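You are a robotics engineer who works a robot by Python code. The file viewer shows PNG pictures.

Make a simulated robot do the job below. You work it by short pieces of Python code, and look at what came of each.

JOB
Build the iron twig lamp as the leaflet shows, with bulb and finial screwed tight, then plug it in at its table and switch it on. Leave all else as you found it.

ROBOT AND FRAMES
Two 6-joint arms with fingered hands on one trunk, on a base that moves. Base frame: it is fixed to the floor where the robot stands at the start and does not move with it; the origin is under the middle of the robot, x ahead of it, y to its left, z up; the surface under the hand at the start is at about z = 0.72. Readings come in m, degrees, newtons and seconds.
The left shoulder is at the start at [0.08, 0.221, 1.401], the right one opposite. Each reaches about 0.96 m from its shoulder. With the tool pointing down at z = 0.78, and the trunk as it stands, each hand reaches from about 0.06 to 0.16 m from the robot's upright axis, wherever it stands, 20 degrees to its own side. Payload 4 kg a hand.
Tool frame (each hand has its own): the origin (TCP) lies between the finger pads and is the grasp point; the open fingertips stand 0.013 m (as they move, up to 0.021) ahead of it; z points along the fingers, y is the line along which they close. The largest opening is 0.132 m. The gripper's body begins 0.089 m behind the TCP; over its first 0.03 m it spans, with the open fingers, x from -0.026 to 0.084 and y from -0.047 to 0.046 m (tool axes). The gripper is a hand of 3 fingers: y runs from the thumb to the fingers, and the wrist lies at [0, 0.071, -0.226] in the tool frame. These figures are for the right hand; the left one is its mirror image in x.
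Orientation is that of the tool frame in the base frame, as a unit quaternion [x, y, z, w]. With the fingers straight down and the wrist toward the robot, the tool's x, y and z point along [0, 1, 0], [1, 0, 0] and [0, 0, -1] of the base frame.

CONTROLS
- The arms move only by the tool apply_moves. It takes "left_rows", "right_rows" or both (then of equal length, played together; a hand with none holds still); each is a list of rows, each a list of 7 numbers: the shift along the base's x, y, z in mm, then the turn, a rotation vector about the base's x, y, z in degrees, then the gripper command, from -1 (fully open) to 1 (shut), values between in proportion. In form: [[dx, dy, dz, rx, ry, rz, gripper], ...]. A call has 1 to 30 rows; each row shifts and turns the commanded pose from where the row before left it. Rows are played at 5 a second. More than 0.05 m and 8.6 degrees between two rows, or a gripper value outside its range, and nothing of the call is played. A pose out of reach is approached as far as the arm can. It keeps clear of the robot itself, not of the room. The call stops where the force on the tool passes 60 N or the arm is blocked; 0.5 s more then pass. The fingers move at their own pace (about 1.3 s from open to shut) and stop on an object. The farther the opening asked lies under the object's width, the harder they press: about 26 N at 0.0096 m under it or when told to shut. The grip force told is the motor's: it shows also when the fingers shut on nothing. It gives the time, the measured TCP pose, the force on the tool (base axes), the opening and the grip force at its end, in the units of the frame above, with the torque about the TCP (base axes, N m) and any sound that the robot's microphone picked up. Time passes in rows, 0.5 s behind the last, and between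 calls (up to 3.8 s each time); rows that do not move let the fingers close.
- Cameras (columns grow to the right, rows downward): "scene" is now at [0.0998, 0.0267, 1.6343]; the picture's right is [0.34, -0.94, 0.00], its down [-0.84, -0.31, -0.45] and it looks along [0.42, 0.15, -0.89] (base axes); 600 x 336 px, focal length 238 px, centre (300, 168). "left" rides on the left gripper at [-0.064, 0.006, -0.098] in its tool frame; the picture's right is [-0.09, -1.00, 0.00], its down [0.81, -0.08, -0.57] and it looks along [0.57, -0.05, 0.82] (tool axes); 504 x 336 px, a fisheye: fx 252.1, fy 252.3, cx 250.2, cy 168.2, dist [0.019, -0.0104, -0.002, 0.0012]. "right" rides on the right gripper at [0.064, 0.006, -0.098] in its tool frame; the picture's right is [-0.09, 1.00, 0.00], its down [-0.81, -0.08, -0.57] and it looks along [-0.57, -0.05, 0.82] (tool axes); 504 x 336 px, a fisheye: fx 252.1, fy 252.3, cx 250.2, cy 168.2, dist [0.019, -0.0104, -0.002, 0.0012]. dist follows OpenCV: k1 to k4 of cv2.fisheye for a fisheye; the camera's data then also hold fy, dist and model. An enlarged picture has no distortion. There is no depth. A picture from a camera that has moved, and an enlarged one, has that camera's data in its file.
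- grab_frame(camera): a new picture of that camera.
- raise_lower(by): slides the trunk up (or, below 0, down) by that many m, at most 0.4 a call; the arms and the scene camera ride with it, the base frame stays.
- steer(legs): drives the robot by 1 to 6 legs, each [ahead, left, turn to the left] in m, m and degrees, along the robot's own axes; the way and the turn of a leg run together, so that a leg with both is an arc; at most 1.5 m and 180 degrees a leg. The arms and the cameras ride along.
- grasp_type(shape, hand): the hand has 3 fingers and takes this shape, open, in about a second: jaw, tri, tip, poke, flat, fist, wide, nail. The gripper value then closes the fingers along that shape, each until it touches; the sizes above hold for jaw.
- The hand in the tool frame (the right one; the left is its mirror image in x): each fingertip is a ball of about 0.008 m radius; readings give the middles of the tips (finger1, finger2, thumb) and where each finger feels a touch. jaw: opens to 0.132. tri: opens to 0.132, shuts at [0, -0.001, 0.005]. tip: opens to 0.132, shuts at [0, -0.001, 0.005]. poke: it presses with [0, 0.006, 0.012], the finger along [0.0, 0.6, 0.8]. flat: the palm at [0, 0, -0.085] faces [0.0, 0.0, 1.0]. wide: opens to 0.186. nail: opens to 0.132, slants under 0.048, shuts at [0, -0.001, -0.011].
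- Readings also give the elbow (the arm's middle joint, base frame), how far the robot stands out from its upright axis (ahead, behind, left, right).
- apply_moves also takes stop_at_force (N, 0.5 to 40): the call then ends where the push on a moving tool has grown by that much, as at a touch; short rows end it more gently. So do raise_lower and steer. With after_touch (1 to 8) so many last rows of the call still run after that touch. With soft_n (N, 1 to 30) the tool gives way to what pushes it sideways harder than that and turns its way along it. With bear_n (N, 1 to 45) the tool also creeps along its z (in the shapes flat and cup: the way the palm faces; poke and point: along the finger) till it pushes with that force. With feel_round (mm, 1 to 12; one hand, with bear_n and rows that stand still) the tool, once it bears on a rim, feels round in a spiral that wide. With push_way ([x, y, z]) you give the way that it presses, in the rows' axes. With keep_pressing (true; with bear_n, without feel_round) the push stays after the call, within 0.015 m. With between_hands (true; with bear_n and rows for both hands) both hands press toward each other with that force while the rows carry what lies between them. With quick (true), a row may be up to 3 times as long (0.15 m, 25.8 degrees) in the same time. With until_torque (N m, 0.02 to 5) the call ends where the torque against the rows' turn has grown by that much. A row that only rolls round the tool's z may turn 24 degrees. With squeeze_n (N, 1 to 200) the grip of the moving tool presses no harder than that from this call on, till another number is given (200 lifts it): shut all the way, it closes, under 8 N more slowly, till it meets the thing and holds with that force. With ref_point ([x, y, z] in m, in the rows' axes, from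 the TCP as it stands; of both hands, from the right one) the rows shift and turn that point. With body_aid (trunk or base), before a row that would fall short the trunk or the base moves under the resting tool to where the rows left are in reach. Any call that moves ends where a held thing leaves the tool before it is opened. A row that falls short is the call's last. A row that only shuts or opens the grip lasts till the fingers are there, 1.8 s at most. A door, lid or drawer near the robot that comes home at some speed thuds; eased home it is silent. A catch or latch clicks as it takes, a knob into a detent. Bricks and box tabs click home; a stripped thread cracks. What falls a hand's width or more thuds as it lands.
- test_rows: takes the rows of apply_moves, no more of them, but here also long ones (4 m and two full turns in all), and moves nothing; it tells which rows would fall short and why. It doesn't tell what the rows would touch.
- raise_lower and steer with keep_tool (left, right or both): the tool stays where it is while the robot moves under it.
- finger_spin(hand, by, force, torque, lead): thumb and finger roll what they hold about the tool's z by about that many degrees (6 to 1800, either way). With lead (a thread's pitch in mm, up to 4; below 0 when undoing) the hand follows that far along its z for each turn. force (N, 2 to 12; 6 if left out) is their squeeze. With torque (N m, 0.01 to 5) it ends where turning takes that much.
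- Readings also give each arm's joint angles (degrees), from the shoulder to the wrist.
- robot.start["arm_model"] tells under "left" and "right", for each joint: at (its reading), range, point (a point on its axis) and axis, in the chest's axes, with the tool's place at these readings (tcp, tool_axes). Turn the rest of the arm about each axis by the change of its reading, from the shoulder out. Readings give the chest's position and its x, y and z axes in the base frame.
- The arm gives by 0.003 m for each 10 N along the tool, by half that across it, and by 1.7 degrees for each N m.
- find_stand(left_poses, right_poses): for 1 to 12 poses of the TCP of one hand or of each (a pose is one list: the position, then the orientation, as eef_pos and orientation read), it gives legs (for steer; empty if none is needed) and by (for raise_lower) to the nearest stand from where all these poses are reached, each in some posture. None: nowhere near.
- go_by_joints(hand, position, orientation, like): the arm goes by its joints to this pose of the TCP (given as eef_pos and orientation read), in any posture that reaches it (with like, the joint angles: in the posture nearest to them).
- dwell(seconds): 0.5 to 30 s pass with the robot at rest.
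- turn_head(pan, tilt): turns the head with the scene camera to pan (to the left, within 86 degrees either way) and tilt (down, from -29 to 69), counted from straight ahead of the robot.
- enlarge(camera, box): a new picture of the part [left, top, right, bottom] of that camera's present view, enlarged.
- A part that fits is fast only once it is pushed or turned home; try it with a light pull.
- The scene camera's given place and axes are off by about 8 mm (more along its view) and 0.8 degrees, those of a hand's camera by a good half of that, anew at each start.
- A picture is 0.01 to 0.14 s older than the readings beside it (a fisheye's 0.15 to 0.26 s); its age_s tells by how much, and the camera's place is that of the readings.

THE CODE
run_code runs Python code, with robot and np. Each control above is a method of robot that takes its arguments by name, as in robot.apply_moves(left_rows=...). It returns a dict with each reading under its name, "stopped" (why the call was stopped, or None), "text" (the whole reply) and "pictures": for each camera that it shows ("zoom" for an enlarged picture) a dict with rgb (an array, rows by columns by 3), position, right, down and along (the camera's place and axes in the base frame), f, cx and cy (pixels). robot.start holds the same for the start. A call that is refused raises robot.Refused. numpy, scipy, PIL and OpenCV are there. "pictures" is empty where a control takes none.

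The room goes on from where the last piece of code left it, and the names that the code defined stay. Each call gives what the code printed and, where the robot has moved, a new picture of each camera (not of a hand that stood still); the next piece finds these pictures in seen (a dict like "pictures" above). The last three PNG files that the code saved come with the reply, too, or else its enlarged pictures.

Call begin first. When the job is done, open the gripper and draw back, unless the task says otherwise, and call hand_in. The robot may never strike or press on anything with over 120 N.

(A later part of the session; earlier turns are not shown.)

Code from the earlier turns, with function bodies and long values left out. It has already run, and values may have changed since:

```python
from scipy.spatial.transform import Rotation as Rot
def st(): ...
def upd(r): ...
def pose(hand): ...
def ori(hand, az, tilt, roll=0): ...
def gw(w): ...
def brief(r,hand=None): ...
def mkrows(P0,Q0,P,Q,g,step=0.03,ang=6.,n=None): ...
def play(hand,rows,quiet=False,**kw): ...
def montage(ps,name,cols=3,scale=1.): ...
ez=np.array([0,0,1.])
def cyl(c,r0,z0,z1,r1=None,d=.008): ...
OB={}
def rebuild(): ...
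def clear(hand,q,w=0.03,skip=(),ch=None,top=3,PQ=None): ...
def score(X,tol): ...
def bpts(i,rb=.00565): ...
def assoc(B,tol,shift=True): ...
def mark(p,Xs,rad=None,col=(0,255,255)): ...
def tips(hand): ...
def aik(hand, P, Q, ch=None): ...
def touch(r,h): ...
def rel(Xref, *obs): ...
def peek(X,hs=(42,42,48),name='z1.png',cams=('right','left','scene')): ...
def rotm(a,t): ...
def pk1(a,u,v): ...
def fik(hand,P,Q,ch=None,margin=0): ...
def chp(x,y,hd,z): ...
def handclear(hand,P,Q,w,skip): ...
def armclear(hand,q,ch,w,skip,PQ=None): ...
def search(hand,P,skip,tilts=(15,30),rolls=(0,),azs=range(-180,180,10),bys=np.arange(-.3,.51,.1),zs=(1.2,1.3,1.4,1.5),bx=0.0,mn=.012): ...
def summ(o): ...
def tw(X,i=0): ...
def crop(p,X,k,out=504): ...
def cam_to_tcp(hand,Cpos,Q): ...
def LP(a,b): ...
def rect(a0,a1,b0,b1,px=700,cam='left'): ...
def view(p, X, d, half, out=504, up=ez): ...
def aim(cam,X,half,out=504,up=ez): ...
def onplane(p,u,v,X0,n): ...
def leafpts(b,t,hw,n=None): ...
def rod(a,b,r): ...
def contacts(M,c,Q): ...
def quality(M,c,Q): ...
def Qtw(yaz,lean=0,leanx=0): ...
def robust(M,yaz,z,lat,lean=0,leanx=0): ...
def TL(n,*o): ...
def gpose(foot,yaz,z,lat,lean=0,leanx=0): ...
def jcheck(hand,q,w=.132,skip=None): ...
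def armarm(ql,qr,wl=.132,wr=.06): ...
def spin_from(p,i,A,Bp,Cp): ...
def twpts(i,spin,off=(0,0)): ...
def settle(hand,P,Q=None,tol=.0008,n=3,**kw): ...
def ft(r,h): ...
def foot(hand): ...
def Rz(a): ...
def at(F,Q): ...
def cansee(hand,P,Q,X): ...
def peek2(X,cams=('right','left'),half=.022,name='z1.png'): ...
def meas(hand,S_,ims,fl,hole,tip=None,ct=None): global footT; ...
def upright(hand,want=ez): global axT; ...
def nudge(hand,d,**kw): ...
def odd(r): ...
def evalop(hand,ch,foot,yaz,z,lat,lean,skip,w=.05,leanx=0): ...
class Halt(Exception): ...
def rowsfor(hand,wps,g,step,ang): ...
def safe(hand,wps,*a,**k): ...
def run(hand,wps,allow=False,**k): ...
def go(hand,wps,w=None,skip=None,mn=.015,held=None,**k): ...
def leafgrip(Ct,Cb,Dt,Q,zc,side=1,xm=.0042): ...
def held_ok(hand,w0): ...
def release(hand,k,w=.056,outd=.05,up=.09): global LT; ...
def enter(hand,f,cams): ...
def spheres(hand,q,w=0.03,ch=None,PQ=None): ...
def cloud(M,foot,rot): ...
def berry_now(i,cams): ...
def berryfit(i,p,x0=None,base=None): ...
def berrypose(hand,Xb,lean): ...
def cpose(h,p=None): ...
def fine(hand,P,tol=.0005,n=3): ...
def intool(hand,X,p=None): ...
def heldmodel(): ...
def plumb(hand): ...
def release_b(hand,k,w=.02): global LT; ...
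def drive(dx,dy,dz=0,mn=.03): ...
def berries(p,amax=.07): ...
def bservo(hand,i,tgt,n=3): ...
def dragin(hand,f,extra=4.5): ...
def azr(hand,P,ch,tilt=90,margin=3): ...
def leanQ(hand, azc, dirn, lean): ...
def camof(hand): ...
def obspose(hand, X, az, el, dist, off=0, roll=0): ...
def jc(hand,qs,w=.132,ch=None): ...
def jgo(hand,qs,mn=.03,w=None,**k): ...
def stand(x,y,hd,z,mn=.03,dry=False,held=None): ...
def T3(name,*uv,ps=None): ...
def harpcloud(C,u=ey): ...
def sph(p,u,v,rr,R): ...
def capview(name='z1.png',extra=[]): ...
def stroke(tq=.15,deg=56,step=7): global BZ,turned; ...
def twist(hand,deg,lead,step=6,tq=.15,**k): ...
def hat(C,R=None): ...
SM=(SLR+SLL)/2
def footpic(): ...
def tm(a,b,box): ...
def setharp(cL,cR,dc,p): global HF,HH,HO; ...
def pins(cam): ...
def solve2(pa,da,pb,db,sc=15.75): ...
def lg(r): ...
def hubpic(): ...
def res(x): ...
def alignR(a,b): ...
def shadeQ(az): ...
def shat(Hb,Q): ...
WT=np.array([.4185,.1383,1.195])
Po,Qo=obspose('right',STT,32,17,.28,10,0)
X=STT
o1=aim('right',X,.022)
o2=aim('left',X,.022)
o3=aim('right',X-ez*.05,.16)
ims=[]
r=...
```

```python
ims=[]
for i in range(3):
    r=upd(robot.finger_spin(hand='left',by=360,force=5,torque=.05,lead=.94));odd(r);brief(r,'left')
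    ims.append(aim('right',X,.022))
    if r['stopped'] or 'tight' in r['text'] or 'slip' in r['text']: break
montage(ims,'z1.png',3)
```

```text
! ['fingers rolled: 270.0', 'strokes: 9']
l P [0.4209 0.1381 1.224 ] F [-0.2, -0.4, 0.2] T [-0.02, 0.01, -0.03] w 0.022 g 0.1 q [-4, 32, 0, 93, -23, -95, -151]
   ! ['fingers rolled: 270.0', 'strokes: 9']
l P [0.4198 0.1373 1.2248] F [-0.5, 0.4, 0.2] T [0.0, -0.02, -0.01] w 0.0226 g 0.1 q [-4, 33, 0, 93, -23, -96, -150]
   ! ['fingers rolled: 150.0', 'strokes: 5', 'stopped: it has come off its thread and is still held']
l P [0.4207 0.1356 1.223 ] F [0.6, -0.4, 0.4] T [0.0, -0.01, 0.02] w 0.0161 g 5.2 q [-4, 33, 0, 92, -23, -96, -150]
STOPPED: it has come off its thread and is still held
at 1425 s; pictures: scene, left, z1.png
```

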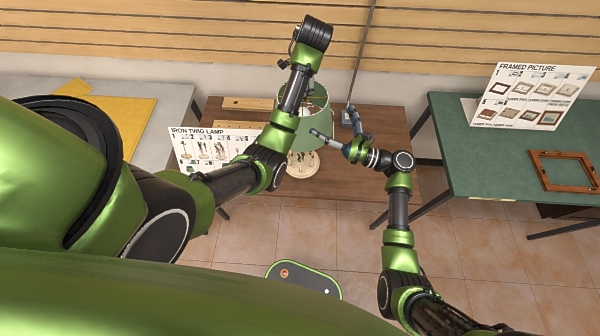

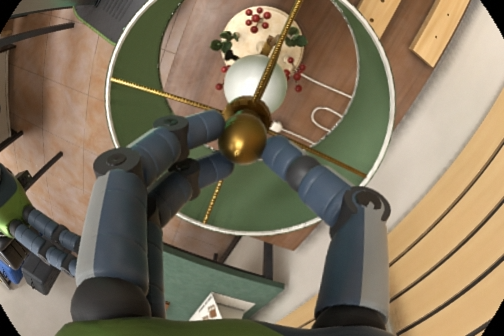

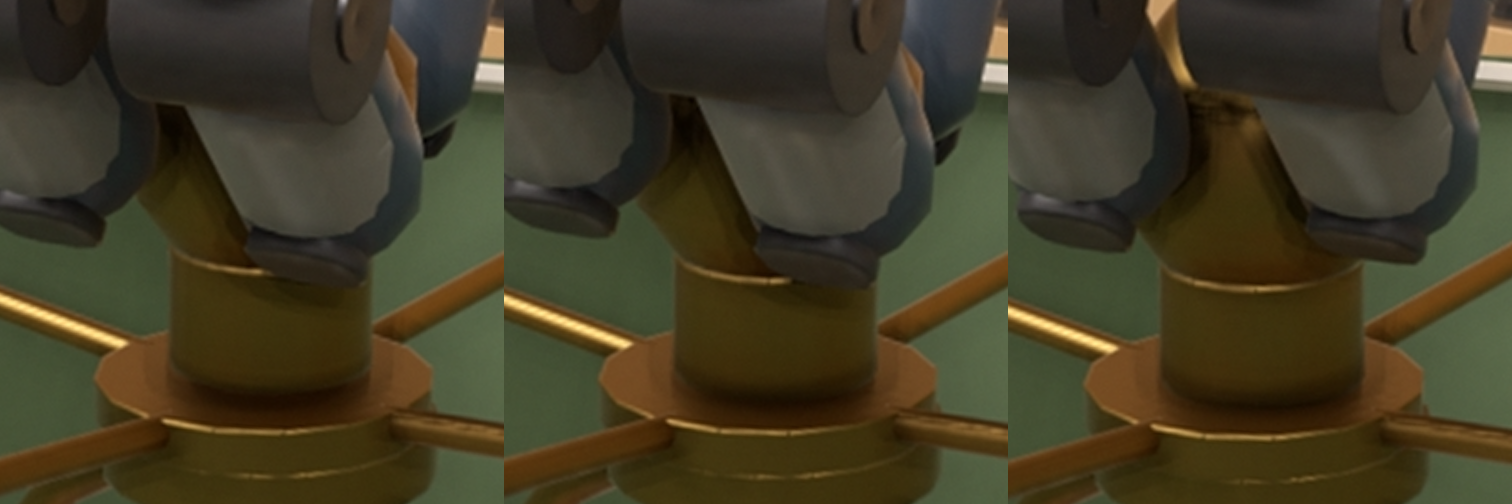

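```python
r=play('left',[[0,0,0,0,0,0,gw(.03)]]*3);odd(r)
Pn=pose('left')[0]
r=go('left',[(np.array([.4205,.1372,1.2225]),ori('left',140,90))],w=.03,mn=.0,skip=['harp'],ang=6);odd(r)
o1=aim('right',X,.022);o2=aim('left',X,.03);o3=aim('left',SM,.06);montage([o1,o2,o3],'z1.png',3)
```

```text
l P [0.4193 0.1354 1.2261] F [0.0, -0.3, 0.4] T [0.03, 0.05, -0.01] w 0.0302 g 0.0 q [-4, 33, 0, 93, -23, -96, -150]
clear (0.016, 'shade', 'tip', 0, 6, 11) arm-arm 0.052 end q [-6, 37, 0, 84, -42, -108, -117] held 
l P [0.4213 0.1388 1.2226] F [-0.3, -0.3, -0.1] T [0.0, -0.02, 0.0] w 0.0302 g 0.1 q [-6, 36, 0, 85, -42, -108, -117]
  err mm [0.8 1.6 0.1] deg [-0.22  0.08 -0.13]
at 1428 s; pictures: scene, left, z1.png
```

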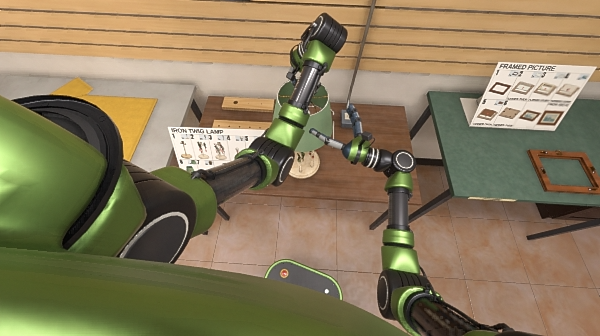

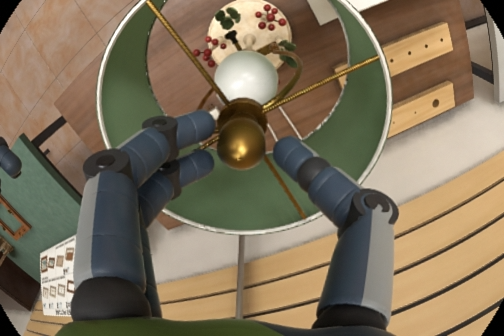

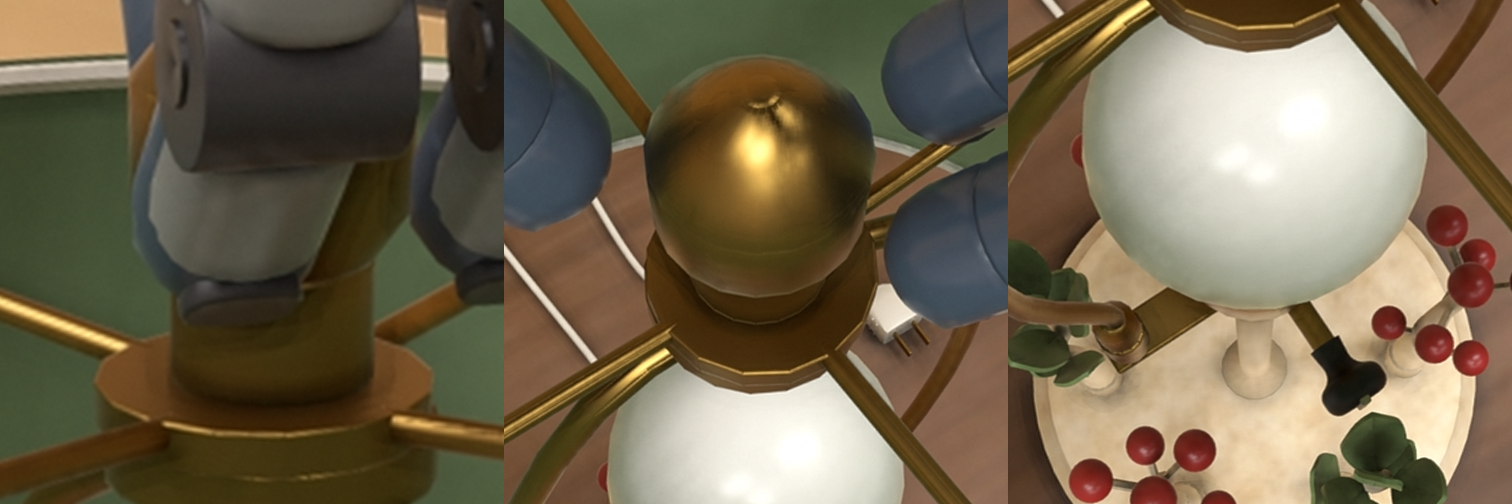

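```python
FXY=np.array([.4205,.1380]);FZ=1.2215
def fstroke(sq=10,tq=.08,deg=48,step=4,back=True):
    if back:
        play('left',[[0,0,0,0,0,0,gw(.03)]]*2,quiet=True)
        P0,Q0=pose('left');r=play('left',mkrows(P0,Q0,np.array([*FXY,FZ]),ori('left',141,90),gw(.03),.03,7),quiet=True);odd(r)
    r=play('left',[[0,0,0,0,0,0,1]]*3,quiet=True,squeeze_n=sq);brief(r,'left');odd(r)
    Qa=pose('left')[1];n=int(deg/step)
    r=play('left',[[-.6/n,0,0,0,0,-step,1]]*n,until_torque=tq);odd(r)
    print('   turned',round(-Rot.from_matrix(pose('left')[1]@Qa.T).as_rotvec(degrees=True)[2]));return r
ims=[]
for i in range(3):
    r=fstroke(back=i>0);ims.append(aim('right',X,.022))
    if r['stopped']: break
montage(ims,'z1.png',3)
```

```text
l P [0.4215 0.1391 1.2229] F [0.7, 0.3, -0.6] T [0.01, 0.0, 0.01] w 0.0144 g 7.5 q [-6, 37, 0, 85, -42, -108, -117]
heard snap
   ! ['heard: snap']
l P [0.4211 0.1387 1.2226] F [0.6, 0.5, 0.9] T [0.02, -0.02, 0.03] w 0.0153 g 9.4 q [-3, 30, 0, 96, -20, -91, -155]
STOPPED: stopped in row 12 (left hand): the torque grew by the amount asked; the commanded pose is now the measured one
heard pop
   ! ['heard: pop', 'stopped in row 12 (left hand): the torque grew by the amount asked; the commanded pose is now the measured one']
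   turned 46
at 1434 s; pictures: scene, left, z1.png
```

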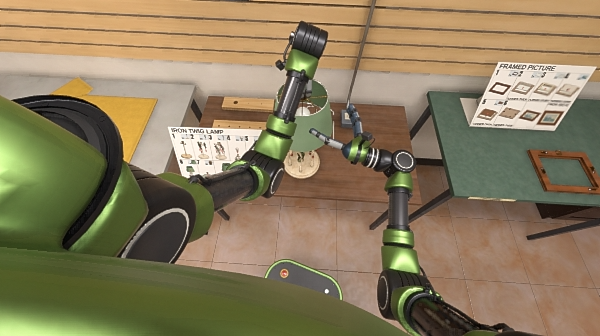

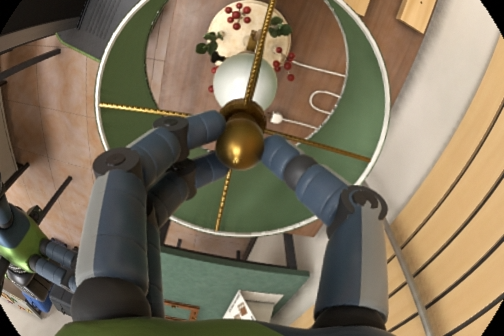

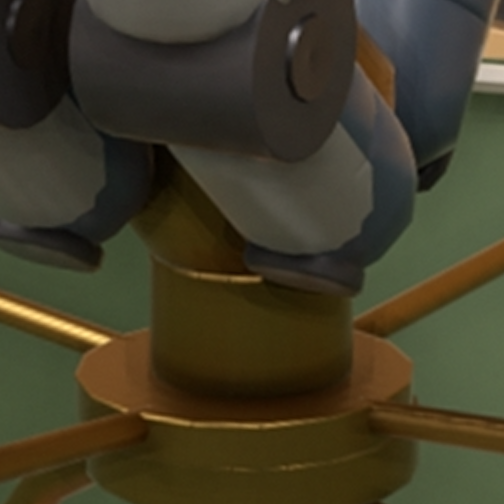

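```python
r=play('left',[[0,0,0,0,0,0,gw(.03)]]*3,quiet=True);odd(r)
P0,Q0=pose('left');r=play('left',mkrows(P0,Q0,np.array([.4212,.1378,1.2215]),ori('left',135,90),gw(.03),.03,7),quiet=True);odd(r)
k0=aim('right',X,.022)
r=play('left',[[0,0,0,0,0,0,1]]*3,squeeze_n=12);odd(r);k1=aim('right',X,.022)
Qa=pose('left')[1]
for i in range(14):
    r=play('left',[[0,0,0,0,0,-2.5,1]]+[[0,0,0,0,0,0,1]]*4,quiet=True);odd(r)
    a=-Rot.from_matrix(pose('left')[1]@Qa.T).as_rotvec(degrees=True)[2];print(round(a,1),r['left_torque'],r['left_contact_force'],r['left_width'])
    if r['left_torque'][2]>.17 or r['stopped']: break
k2=aim('right',X,.022);montage([k0,k1,k2],'z1.png',3)
```

```text
l P [0.421  0.1378 1.2213] F [-0.4, -0.7, -0.6] T [-0.03, 0.04, 0.0] w 0.019 g 8.7 q [-6, 36, 0, 86, -41, -106, -121]
heard snap
   ! ['heard: snap']
2.3 [-0.02, -0.01, 0.04] [-0.4, -1.3, -0.2] 0.0175
   ! ['heard: pop']
4.9 [-0.01, 0.0, 0.09] [-0.9, -0.4, 0.0] 0.0178
7.1 [0.0, -0.01, 0.11] [-0.4, -0.9, -0.3] 0.0175
9.9 [-0.05, 0.0, 0.09] [-0.4, -1.3, 0.3] 0.0171
12.2 [-0.02, 0.05, 0.1] [-0.8, -0.1, -0.4] 0.0171
14.8 [-0.04, 0.05, 0.15] [-0.1, -0.8, -0.2] 0.0171
17.2 [-0.01, 0.02, 0.15] [-0.1, 0.0, 0.5] 0.0171
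20.0 [-0.03, 0.02, 0.1] [-0.5, -1.2, 0.2] 0.0171
21.9 [-0.02, -0.02, 0.11] [0.3, -0.5, 0.3] 0.0179
24.7 [-0.04, 0.01, 0.12] [0.1, -0.9, 0.2] 0.0179
26.8 [-0.05, 0.0, 0.14] [-0.1, -1.1, 0.2] 0.018
29.8 [-0.02, 0.05, 0.16] [-0.9, -0.4, 0.7] 0.018
32.2 [0.01, 0.03, 0.15] [-0.4, -0.5, 0.1] 0.018
34.5 [-0.02, 0.01, 0.14] [-0.5, -0.9, 0.9] 0.018
at 1456 s; pictures: scene, left, z1.png
```

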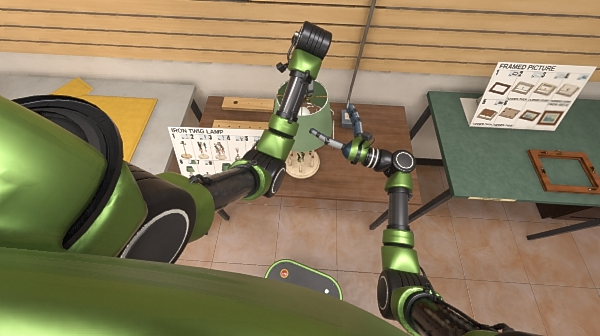

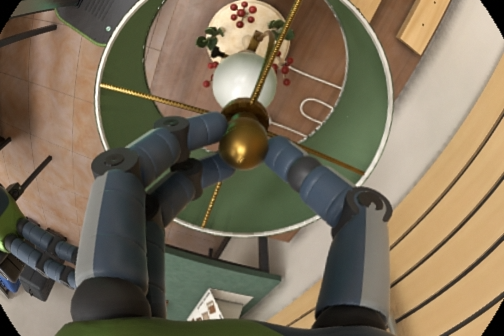

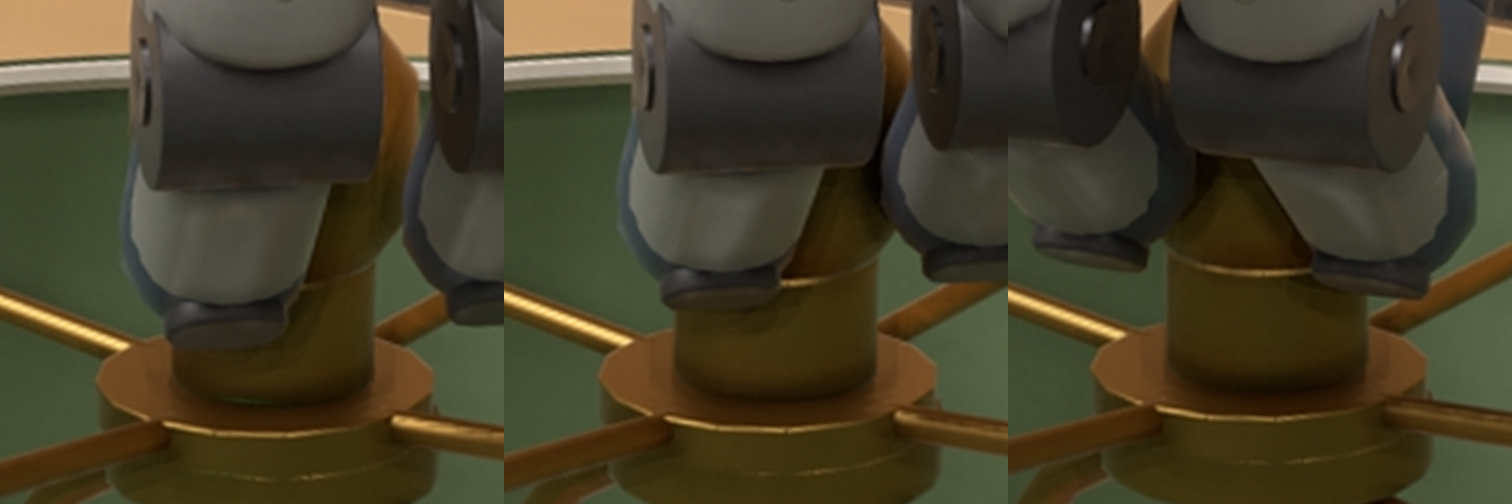

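```python
def regrip(az=135):
    r=play('left',[[0,0,0,0,0,0,gw(.03)]]*3,quiet=True);odd(r)
    P0,Q0=pose('left');r=play('left',mkrows(P0,Q0,np.array([.4212,.1378,1.2215]),ori('left',az,90),gw(.03),.03,7)+[[0,0,0,0,0,0,gw(.03)]],quiet=True);odd(r)
regrip();XF=WT+ez*.01
k0=aim('left',XF,.02,700)
r=play('left',[[0,0,0,0,0,0,1]]*4,squeeze_n=19);odd(r)
Qa=pose('left')[1]
for i in range(8):
    r=play('left',[[0,0,-.1,0,0,-2.5,1]]+[[0,0,0,0,0,0,1]]*4,quiet=True);odd(r)
    a=-Rot.from_matrix(pose('left')[1]@Qa.T).as_rotvec(degrees=True)[2];print(round(a,1),r['left_torque'],r['left_contact_force'],r['left_width'],r['left_grasp_force'])
    if r['left_torque'][2]>.23 or r['stopped']: break
regrip();k1=aim('left',XF,.02,700);montage([k0,k1],'z1.png',2)
```

```text
l P [0.4217 0.138  1.2212] F [0.5, 0.6, 0.0] T [0.01, 0.09, 0.0] w 0.0162 g 13.3 q [-6, 36, 0, 87, -40, -106, -121]
heard snap
   ! ['heard: snap']
   ! ['heard: pop']
2.3 [-0.03, 0.04, 0.06] [-0.7, 0.6, 0.5] 0.0162 19.0
4.6 [0.01, 0.05, 0.14] [-0.6, -0.5, 0.2] 0.0162 19.3
7.2 [-0.02, 0.06, 0.15] [-0.6, -0.1, 0.1] 0.0163 18.7
9.5 [0.01, 0.1, 0.16] [-0.1, -0.2, -0.6] 0.0162 19.1
12.2 [0.02, 0.09, 0.19] [0.0, 0.3, 0.1] 0.0162 19.0
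14.6 [-0.02, 0.08, 0.18] [0.2, -0.6, 0.6] 0.0162 18.9
16.8 [-0.01, 0.07, 0.18] [-0.5, -0.9, -0.2] 0.0159 18.7
19.6 [-0.02, 0.02, 0.18] [-0.2, 0.0, -0.7] 0.0154 18.6
at 1473 s; pictures: scene, left, z1.png
```

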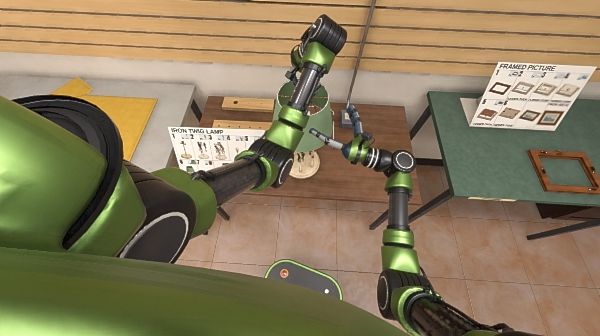

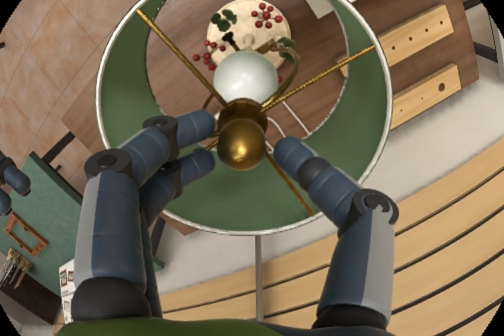

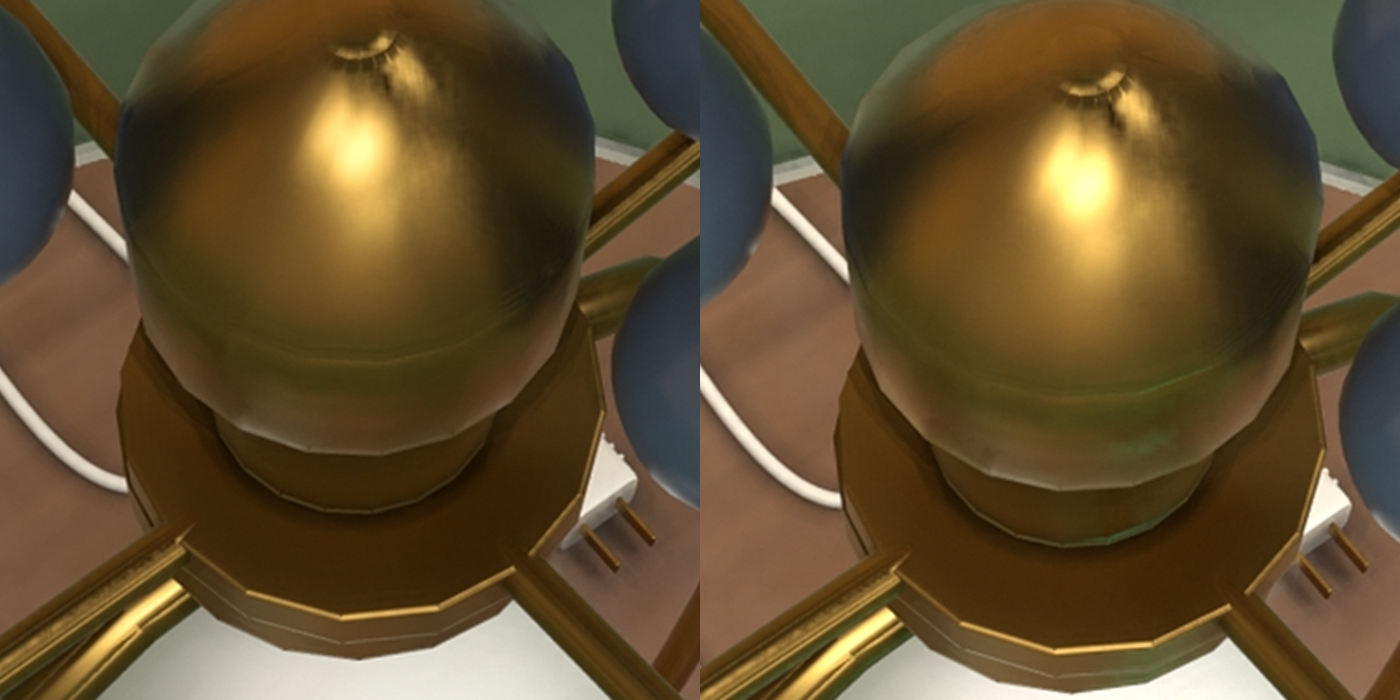

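```python
XF=WT+np.array([0,0,.001])
k0=aim('left',XF,.018,750);q0=aim('right',WT+ez*.005,.018,750)
r=play('left',[[0,0,0,0,0,0,1]]*4,squeeze_n=19);odd(r)
Qa=pose('left')[1]
for i in range(7):
    r=play('left',[[0,0,-.1,0,0,-2.3,1]]+[[0,0,0,0,0,0,1]]*5,quiet=True);odd(r)
    a=-Rot.from_matrix(pose('left')[1]@Qa.T).as_rotvec(degrees=True)[2];print(round(a,1),r['left_torque'],r['left_contact_force'],r['left_width'],r['left_grasp_force'],r['left_touch'])
    if r['left_torque'][2]>.25 or r['stopped']: break
regrip();k1=aim('left',XF,.018,750)
def boost(p,g=.55):
    q=dict(p);q['rgb']=(255*(np.asarray(p['rgb'])/255.)**g).astype(np.uint8);return q
montage([boost(k0),boost(k1)],'z1.png',2)
```

```text
l P [0.4206 0.138  1.2212] F [-0.2, -0.8, 0.4] T [-0.01, 0.05, -0.05] w 0.0153 g 13.5 q [-6, 36, 0, 86, -41, -106, -121]
heard snap
   ! ['heard: snap']
2.1 [0.0, 0.07, 0.06] [-1.0, -0.8, -0.2] 0.0158 19.6 [[-0.0084, 0.0114, 0.0062], [0.008, 0.0082, 0.0043], [-0.0008, -0.0106, 0.0032]]
4.5 [-0.02, 0.08, 0.14] [-1.5, -2.0, 0.4] 0.0158 19.3 [[-0.0085, 0.0119, 0.0057], [0.0084, 0.0081, 0.0054], [-0.0013, -0.0113, 0.0031]]
6.6 [-0.01, 0.12, 0.19] [-2.5, -2.4, -0.5] 0.0158 18.7 [[-0.0093, 0.0112, 0.0057], [0.0079, 0.0092, 0.0053], [-0.0009, -0.0109, 0.003]]
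   ! ['heard: pop']
9.0 [-0.05, 0.11, 0.21] [-0.1, -1.1, 0.3] 0.0157 18.9 [[-0.0083, 0.0116, 0.006], [0.008, 0.0078, 0.0057], [-0.0009, -0.0112, 0.0031]]
11.0 [-0.03, 0.08, 0.2] [-0.5, -1.1, 0.1] 0.0157 19.1 [[-0.0098, 0.0106, 0.0058], [0.0078, 0.0079, 0.0041], [-0.0013, -0.011, 0.0033]]
13.5 [-0.04, 0.07, 0.18] [-1.6, -1.4, 0.3] 0.0157 19.1 [[-0.0084, 0.0108, 0.0061], [0.008, 0.0087, 0.0052], [-0.0007, -0.0103, 0.003]]
15.8 [0.01, 0.07, 0.24] [-0.4, -1.2, -0.3] 0.0156 19.1 [[-0.0089, 0.0107, 0.0056], [0.0083, 0.0077, 0.0047], [-0.0012, -0.0112, 0.0041]]
at 1486 s; pictures: scene, z1.png
```

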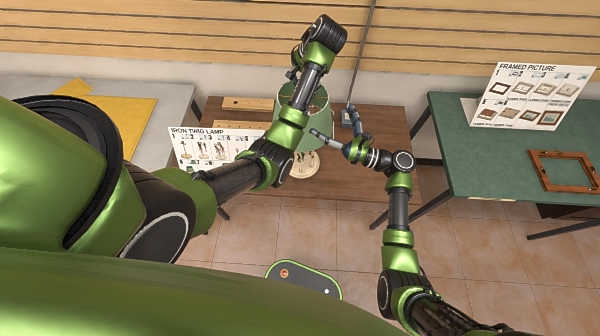

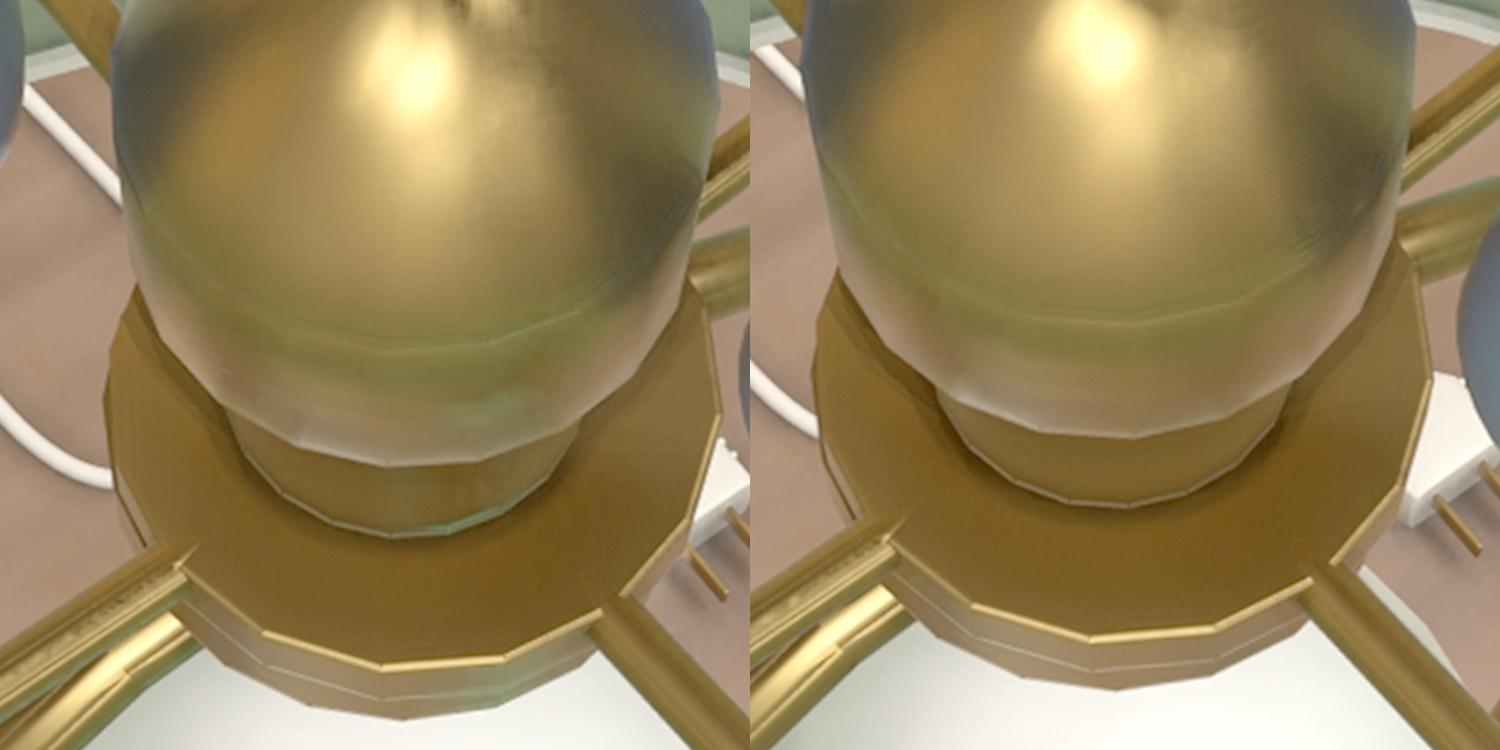

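```python
r=play('left',[[0,0,0,0,0,0,1]]*4,squeeze_n=8);odd(r);print(r['left_touch'])
r=play('left',[[0,0,-.4,0,0,0,1]]*10,stop_at_force=4);odd(r)
k0=aim('right',X,.022)
r=play('left',[[0,0,0,0,0,0,gw(.022)]]*2+[[0,0,0,0,0,0,gw(.036)]]*3);odd(r)
k1=aim('right',X,.022)
r=play('left',[[0,0,3,0,0,0,gw(.036)]]*4+[[0,0,6,0,0,0,gw(.036)]]*5,stop_at_force=2);odd(r)
r=upd(robot.dwell(seconds=2));odd(r)
k2=aim('right',X+ez*.005,.035);montage([k0,k1,k2],'z1.png',3)
```

```text
l P [0.4209 0.1363 1.2211] F [1.5, -0.4, -0.5] T [-0.02, 0.01, 0.03] w 0.0164 g 6.2 q [-6, 36, 0, 86, -41, -106, -121]
heard snap
   ! ['heard: snap']
[[-0.0087, 0.0115, 0.0048], [0.0067, 0.0086, 0.0049], [-0.0016, -0.0108, 0.0038]]
l P [0.4213 0.1366 1.2214] F [-0.9, 1.1, 0.9] T [0.0, 0.0, 0.02] w 0.0167 g 8.2 q [-7, 36, 0, 86, -41, -106, -121]
STOPPED: stopped in row 10 (left hand): the force on the tool changed by as much as was asked; the commanded pose now lies on the row's line, as far along as the tool got
   ! ["stopped in row 10 (left hand): the force on the tool changed by as much as was asked; the commanded pose now lies on the row's line, as far along as the tool got"]
l P [0.4215 0.1362 1.2212] F [-0.4, -0.3, 0.7] T [0.01, 0.03, -0.01] w 0.0353 g 0.1 q [-7, 36, 0, 86, -41, -106, -121]
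l P [0.4203 0.1372 1.2617] F [-0.3, 0.1, 0.6] T [0.01, 0.0, 0.06] w 0.0353 g 0.1 q [-7, 39, 0, 88, -42, -110, -124]
at 1497 s; pictures: scene, left, z1.png
```

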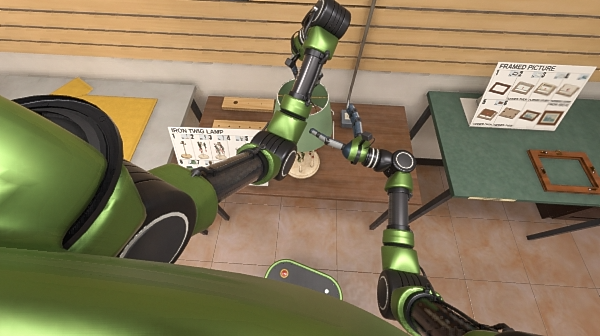

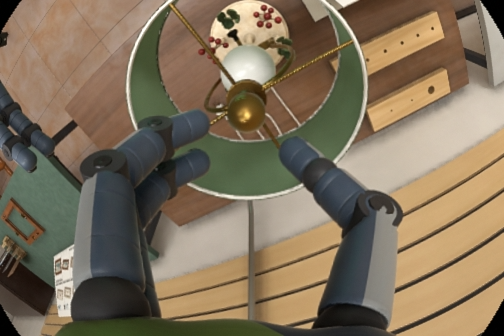

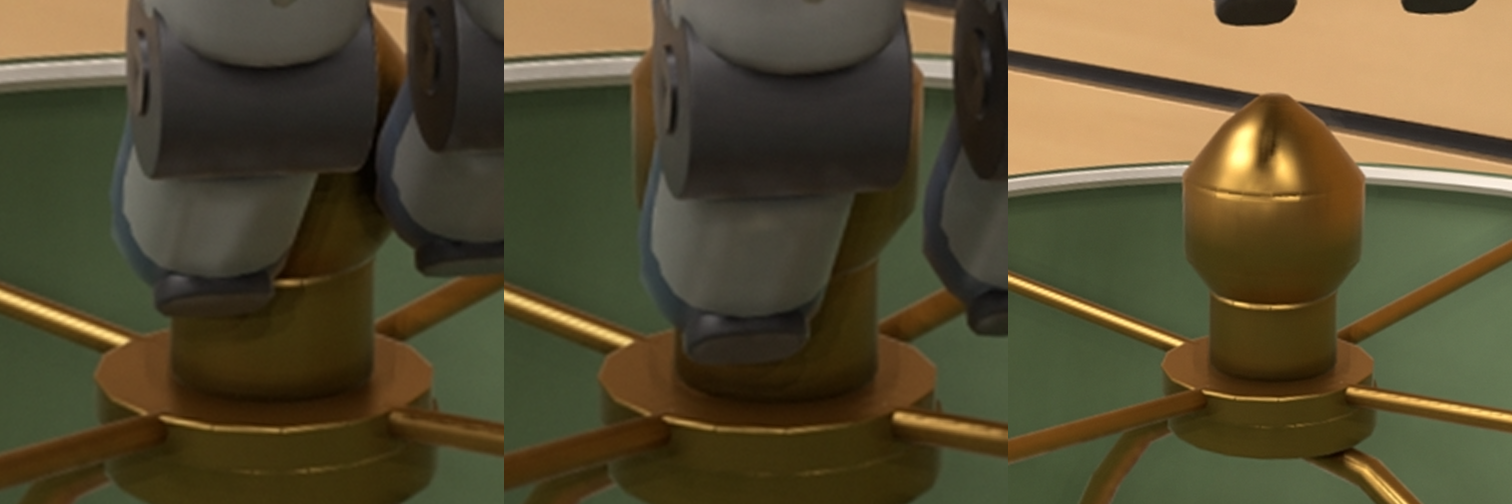

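```python
OB['lfin']=cyl(WT,.0125,1.195,1.233,d=.005);rebuild()
P_,Q_=pose('left');go('left',[(P_+ez*.012,Q_),(np.array([.42,.33,1.275]),ori('left',110,90))],w=.036,mn=.008)
go('right',[(Po+np.array([-.04,-.1,0]),Qo),(np.array([.25,-.16,1.12]),ori('right',10,20))],w=.132,mn=.04)
PL=np.array([.509,-.049,.73]);OU=np.array([.665,-.155,.76])
w1=aim('right',PL,.035);w2=aim('right',OU,.035);w3=aim('scene',PL,.035);w4=aim('scene',OU,.035);montage([w1,w2,w3,w4],'z1.png',2)
for bx,by,hd,z in ((0,-.1,0,1.3),(-.03,-.15,0,1.3),(0,-.1,15,1.3),(-.05,-.1,15,1.3),(0,-.2,0,1.25),(0,-.05,15,1.35)):
    ch=chp(bx,by,hd,z);print(bx,by,hd,z)
    for t in (90,105,120,135):
        a=[(np.round(q).astype(int).tolist(),clear('right',q,.05,['table'],ch,1)[0]) for q in fik('right',PL+ez*.004,ori('right',0,t),ch,3) if q[5]<0]
        b=[(np.round(q).astype(int).tolist(),clear('right',q,.03,['outlet'],ch,1)[0]) for q in fik('right',OU+ez*.02,ori('right',-7,t-90),ch,3) if q[5]<0]
        print('   ',t,a,b)
```

```text
clear (0.027, 'lfin', 'tip', 1, 2, 16) arm-arm 0.066 end q [16, 29, 0, 109, -18, -101, -161] held 
l P [0.421  0.3284 1.2753] F [-0.2, 0.5, -0.5] T [0.0, 0.0, -0.01] w 0.0353 g 0.0 q [16, 29, 0, 110, -19, -102, -160]
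  err mm [ 1.  -1.6  0.3] deg [-0.25  0.04  0.36]
clear (0.087, 'shade', 'tip', 0, 1, 8) arm-arm 0.166 end q [10, 7, 0, 87, 75, -88, 18] held 
r P [ 0.2501 -0.1591  1.1198] F [-0.2, -0.4, -0.4] T [0.01, 0.01, -0.01] w 0.1319 g 0.2 q [10, 7, 0, 87, 75, -88, 17]
  err mm [ 0.1  0.9 -0.2] deg [-0.03 -0.13  0.06]
0 -0.1 0 1.3
    90 [([-25, 15, 0, 83, 36, -81, 115], (0.061, 'base', 'fing'))] [([-19, 5, 0, 66, 144, -24, -56], (0.002, 'table', 'wrist'))]
    105 [([-22, 24, 0, 68, 42, -88, 118], (0.067, 'base', 'fing'))] [([-19, 2, 0, 79, 78, -15, 19], (0.039, 'table', 'tip'))]
    120 [([-20, 36, 0, 45, 47, -92, 118], (0.05, 'outlet', 'cam'))] [([-17, 4, 0, 86, 39, -30, 68], (0.039, 'table', 'tip'))]
    135 [] [([-16, 9, 0, 88, 32, -48, 85], (0.039, 'table', 'tip'))]
-0.03 -0.15 0 1.3
    90 [([-29, 23, 0, 71, 36, -76, 115], (0.061, 'base', 'fing'))] [([-24, 13, 0, 55, 158, -24, -70], (0.002, 'table', 'wrist'))]
    105 [([-26, 34, 0, 52, 42, -81, 117], (0.067, 'base', 'fing'))] [([-24, 10, 0, 70, 83, -10, 15], (0.039, 'table', 'tip'))]
    120 [] [([-22, 11, 0, 77, 33, -25, 74], (0.039, 'table', 'tip'))]
    135 [] [([-20, 16, 0, 79, 28, -43, 89], (0.039, 'table', 'tip'))]
0 -0.1 15 1.3
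    90 [([-10, 6, 0, 95, 36, -83, 116], (0.061, 'base', 'fing'))] [([-3, -5, 0, 77, 139, -23, -52], (0.002, 'table', 'wrist'))]
    105 [([-7, 14, 0, 83, 42, -92, 121], (0.067, 'base', 'fing'))] [([-2, -7, 0, 89, 76, -17, 20], (0.039, 'table', 'tip'))]
    120 [([-5, 23, 0, 67, 48, -98, 124], (0.05, 'outlet', 'cam'))] [([-1, -6, 0, 97, 40, -32, 67], (0.039, 'table', 'tip'))]
    135 [([-3, 34, 0, 41, 52, -100, 123], (0.041, 'outlet', 'cam'))] [([1, -1, 0, 99, 32, -50, 84], (0.039, 'table', 'tip'))]
-0.05 -0.1 15 1.3
    90 [([-7, 13, 0, 86, 37, -83, 113], (0.061, 'base', 'fing'))] [([-1, 2, 0, 68, 136, -26, -49], (0.002, 'table', 'wrist'))]
    105 [([-5, 22, 0, 72, 42, -91, 117], (0.067, 'base', 'fing'))] [([0, 0, 0, 81, 79, -19, 18], (0.039, 'table', 'tip'))]
    120 [([-3, 32, 0, 51, 47, -95, 119], (0.05, 'outlet', 'cam'))] [([1, 2, 0, 89, 43, -32, 63], (0.039, 'table', 'tip'))]
    135 [] [([3, 7, 0, 90, 34, -50, 81], (0.039, 'table', 'tip'))]
0 -0.2 0 1.25
    90 [([-35, 24, 0, 78, 32, -79, 125], (0.061, 'base', 'fing'))] []
    105 [([-32, 33, 0, 63, 41, -85, 127], (0.067, 'base', 'fing'))] [([-32, 7, 0, 81, 13, -10, 87], (0.039, 'table', 'tip'))]
    120 [([-29, 45, 0, 38, 49, -86, 125], (0.05, 'outlet', 'cam'))] [([-30, 10, 0, 87, 13, -31, 96], (0.039, 'table', 'tip'))]
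    135 [] [([-27, 15, 0, 88, 18, -48, 102], (0.039, 'table', 'tip'))]
0 -0.05 15 1.35
    90 [([-3, 3, 0, 91, 38, -81, 106], (0.061, 'base', 'fing'))] [([6, -3, 0, 65, 136, -36, -53], (0.002, 'table', 'wrist'))]
    105 [([-1, 12, 0, 78, 42, -91, 112], (0.067, 'base', 'fing'))] [([6, -6, 0, 80, 99, -25, -5], (0.039, 'table', 'tip'))]
    120 [([1, 22, 0, 60, 46, -97, 115], (0.05, 'outlet', 'cam'))] [([7, -6, 0, 88, 58, -32, 44], (0.039, 'table', 'tip'))]
    135 [([2, 39, 0, 24, 49, -95, 110], (0.041, 'outlet', 'cam'))] [([9, -2, 0, 92, 42, -48, 69], (0.039, 'table', 'tip'))]
at 1502 s; pictures: scene, right, left, z1.png
```

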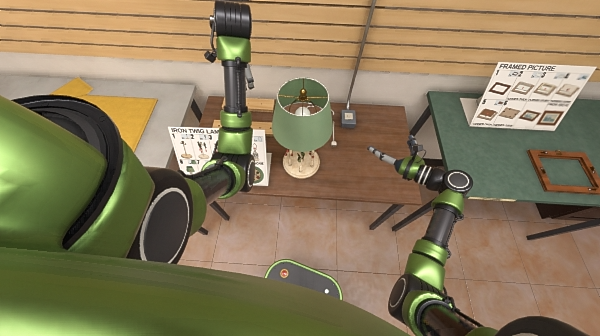

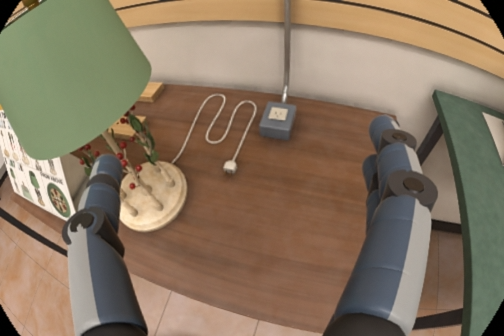

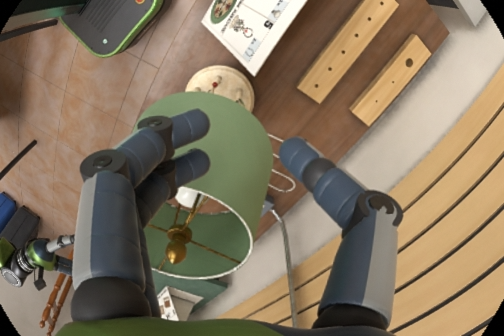

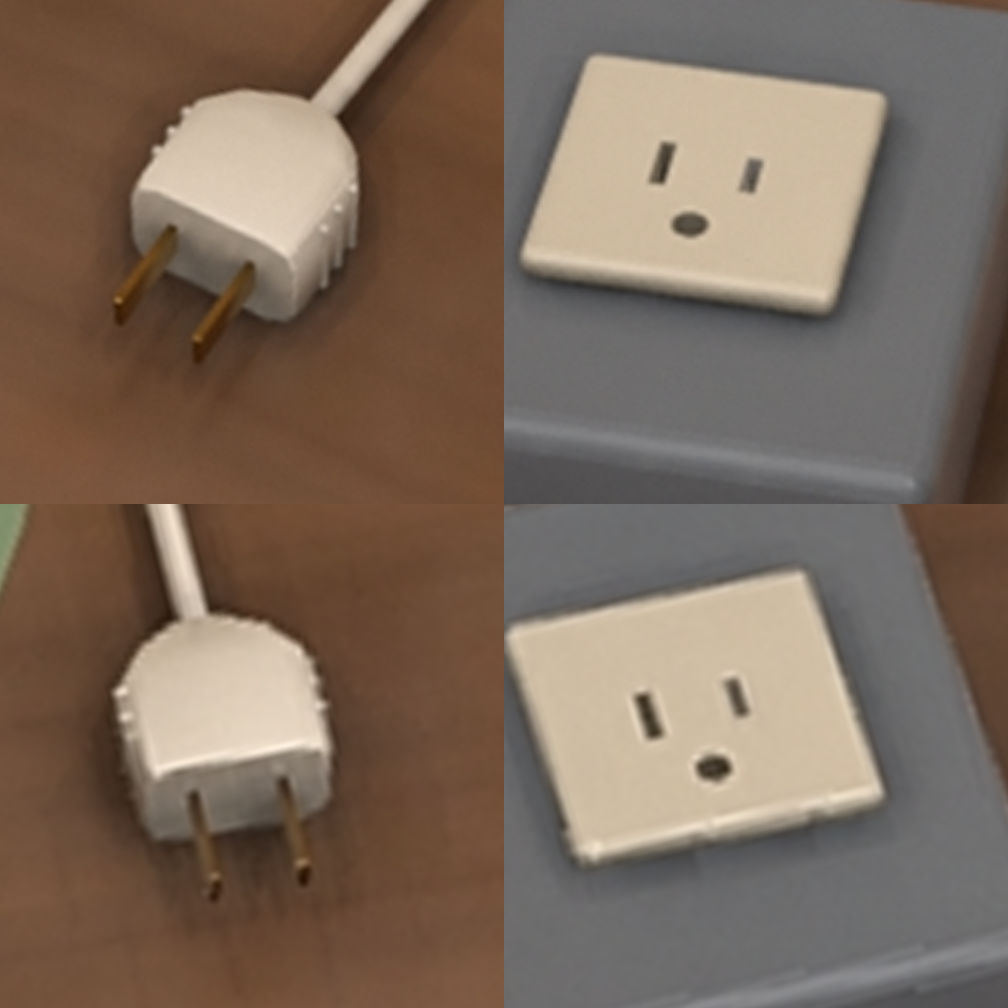

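```python
qp=[75,-15,0,130,-75,-70,17]
for bx,by,hd,z in ((0,-.05,15,1.35),(.04,-.05,15,1.40),(.05,0,15,1.40),(.05,-.05,10,1.38),(.06,.0,20,1.42),(.05,-.1,15,1.40)):
    ch=chp(bx,by,hd,z);t=98
    a=[(np.round(q).astype(int).tolist(),clear('right',q,.05,['table'],ch,1)[0]) for q in fik('right',PL+ez*.004,ori('right',-5,t),ch,3) if q[5]<0]
    b=[(np.round(q).astype(int).tolist(),clear('right',q,.03,['outlet'],ch,1)[0]) for q in fik('right',OU+ez*.022,ori('right',-7,t-90),ch,3) if q[5]<0]
    print(bx,by,hd,z,a,b,'left',clear('left',qp,.036,[],ch,1))
jc('left',[[40,10,0,125,-25,-95,-140],qp],.036)
for n,a,b in (('slot L',(159,163),(144,211)),('slot R',(248,175),(232,192)),('gnd',(186,224),(209,263)),('c1',(86,55),(6,126)),('c2',(384,93),(302,65)),('c3',(332,305),(380,292)),('c4',(19,260),(73,350))): T3(n,a,b,ps=(w2,w4))
for n,a,b in (('tipL',(119,310),(215,385)),('tipR',(198,349),(304,371)),('rootL',(172,238),(195,297)),('rootR',(247,275),(284,285)),('cord',(323,105),(194,108))): T3(n,a,b,ps=(w1,w3))
```

```text
0 -0.05 15 1.35 [([-2, 6, 0, 86, 40, -84, 113], (0.068, 'base', 'fing'))] [([6, -5, 0, 74, 119, -28, -30], (0.036, 'table', 'wrist'))] left [(0.184, 'table', 'elbow')]
0.04 -0.05 15 1.4 [([-4, 1, 0, 83, 40, -77, 110], (0.068, 'base', 'fing'))] [([5, -7, 0, 65, 134, -33, -47], (0.036, 'table', 'wrist'))] left [(0.167, 'shade', 'elbow')]
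0.05 0 15 1.4 [([3, -2, 0, 87, 41, -82, 105], (0.068, 'base', 'fing'))] [([16, -9, 0, 67, 121, -40, -38], (0.036, 'table', 'wrist'))] left [(0.158, 'shade', 'elbow')]
0.05 -0.05 10 1.38 [([-10, 2, 0, 85, 40, -78, 113], (0.068, 'base', 'fing'))] [([-2, -7, 0, 70, 132, -29, -44], (0.036, 'table', 'wrist'))] left [(0.14, 'shade', 'elbow')]
0.06 0.0 20 1.42 [([9, -6, 0, 88, 41, -80, 102], (0.068, 'base', 'fing'))] [([24, -10, 0, 64, 122, -45, -41], (0.036, 'table', 'wrist'))] left [(0.163, 'shade', 'elbow')]
0.05 -0.1 15 1.4 [([-11, 3, 0, 82, 39, -72, 116], (0.068, 'base', 'fing'))] [([-6, -6, 0, 65, 153, -28, -62], (0.036, 'table', 'wrist'))] left [(0.157, 'shade', 'elbow')]
min (0.119, 'shade', 'tip') 0 47 aa 0.259 end (0.412, 'shade', 'elbow')
slot L [ 0.6707 -0.1414  0.7698] [0.8 0.8]
slot R [ 0.6692 -0.1539  0.7698] [0.7 0.7]
gnd [ 0.6584 -0.146   0.77  ] [0.8 0.8]
c1 [ 0.6921 -0.1293  0.7704] [0.8 0.8]
c2 [ 0.6871 -0.1718  0.7701] [0.8 0.8]
c3 [ 0.6467 -0.1666  0.7671] [0.7 0.7]
c4 [ 0.653  -0.1236  0.7671] [0.6 0.6]
tipL [ 0.4901 -0.0367  0.732 ] [1.2 1.2]
tipR [ 0.4885 -0.0491  0.7316] [1.3 1.3]
rootL [ 0.504  -0.0387  0.7326] [1. 1.]
rootR [ 0.5016 -0.0509  0.7332] [1.1 1.1]
cord [ 0.5341 -0.0491  0.7323] [0.8 0.8]
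at 1502 s; pictures: none, as the robot has not moved
```

```python
jgo('left',[[40,10,0,125,-25,-95,-140],qp],w=.036,mn=.05)
qr=np.array(st()['right_joint angles']);qr[0]=45
jgo('right',[qr],mn=.05)
stand(-.15,.0,-25,1.58,mn=.08)
stand(-.15,.0,15,1.58,mn=.08)
stand(.05,.0,15,1.40,mn=.06)
```

```text
min (0.119, 'shade', 'tip') 0 47 aa 0.259 end (0.412, 'shade', 'elbow')
l P [0.0199 0.8131 1.3695] F [-0.6, -0.2, -0.2] T [0.0, 0.01, 0.01] w 0.0353 g 0.0 q [75, -15, 0, 130, -74, -70, 16]
  err mm [-0.4  1.5  2.2] deg [-0.21  0.12  0.26]
min (0.202, 'shade', 'tip') 0 9 aa 0.265 end (0.379, 'table', 'tip')
r P [ 0.0698 -0.4423  1.1197] F [-0.2, -0.4, 0.1] T [0.01, -0.01, -0.02] w 0.1319 g 0.1 q [45, 6, 0, 88, 75, -88, 18]
  err mm [-0.7  2.  -1.3] deg [ 0.04  0.49 -0.17]
stand clear (0.211, 'shade', 'fore', 'left', 22)
[-0.1528, -0.0032, -24.9] [-0.1512, -0.0004, 1.5808]
l P [0.1435 0.5987 1.3687] F [-0.6, 0.3, -0.6] T [-0.03, 0.02, -0.01] w 0.0353 g 0.1 q [76, -15, 0, 130, -74, -70, 16]
r P [ 0.1935 -0.657   1.1208] F [-1.1, -0.7, 0.2] T [-0.01, 0.01, 0.01] w 0.1319 g 0.1 q [45, 6, 0, 88, 75, -88, 17]
stand clear (0.213, 'shade', 'fore', 'left', 0)
[-0.1504, -0.0028, 15.4] [-0.1505, 0.002, 1.5813]
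l P [-0.3155  0.6463  1.3693] F [0.0, 0.3, 0.3] T [0.0, 0.0, 0.03] w 0.0353 g 0.1 q [75, -15, 0, 130, -74, -70, 16]
r P [ 0.5363 -0.2756  1.1216] F [-0.5, 0.2, 0.2] T [-0.01, -0.04, 0.0] w 0.1319 g 0.0 q [45, 6, 0, 88, 75, -88, 17]
stand clear (0.07, 'wall', 'tip', 'right', 22)
[0.0496, 0.0055, 15.7] [0.0486, 0.0032, 1.401]
l P [-0.1162  0.6503  1.1881] F [0.4, -0.1, -0.2] T [0.02, -0.02, 0.0] w 0.0353 g 0.0 q [75, -15, 0, 130, -75, -70, 17]
r P [ 0.7361 -0.2725  0.9402] F [0.1, 0.2, 0.4] T [-0.02, 0.0, 0.03] w 0.1319 g 0.0 q [45, 6, 0, 88, 75, -88, 17]
at 1526 s; pictures: scene, right, left
```

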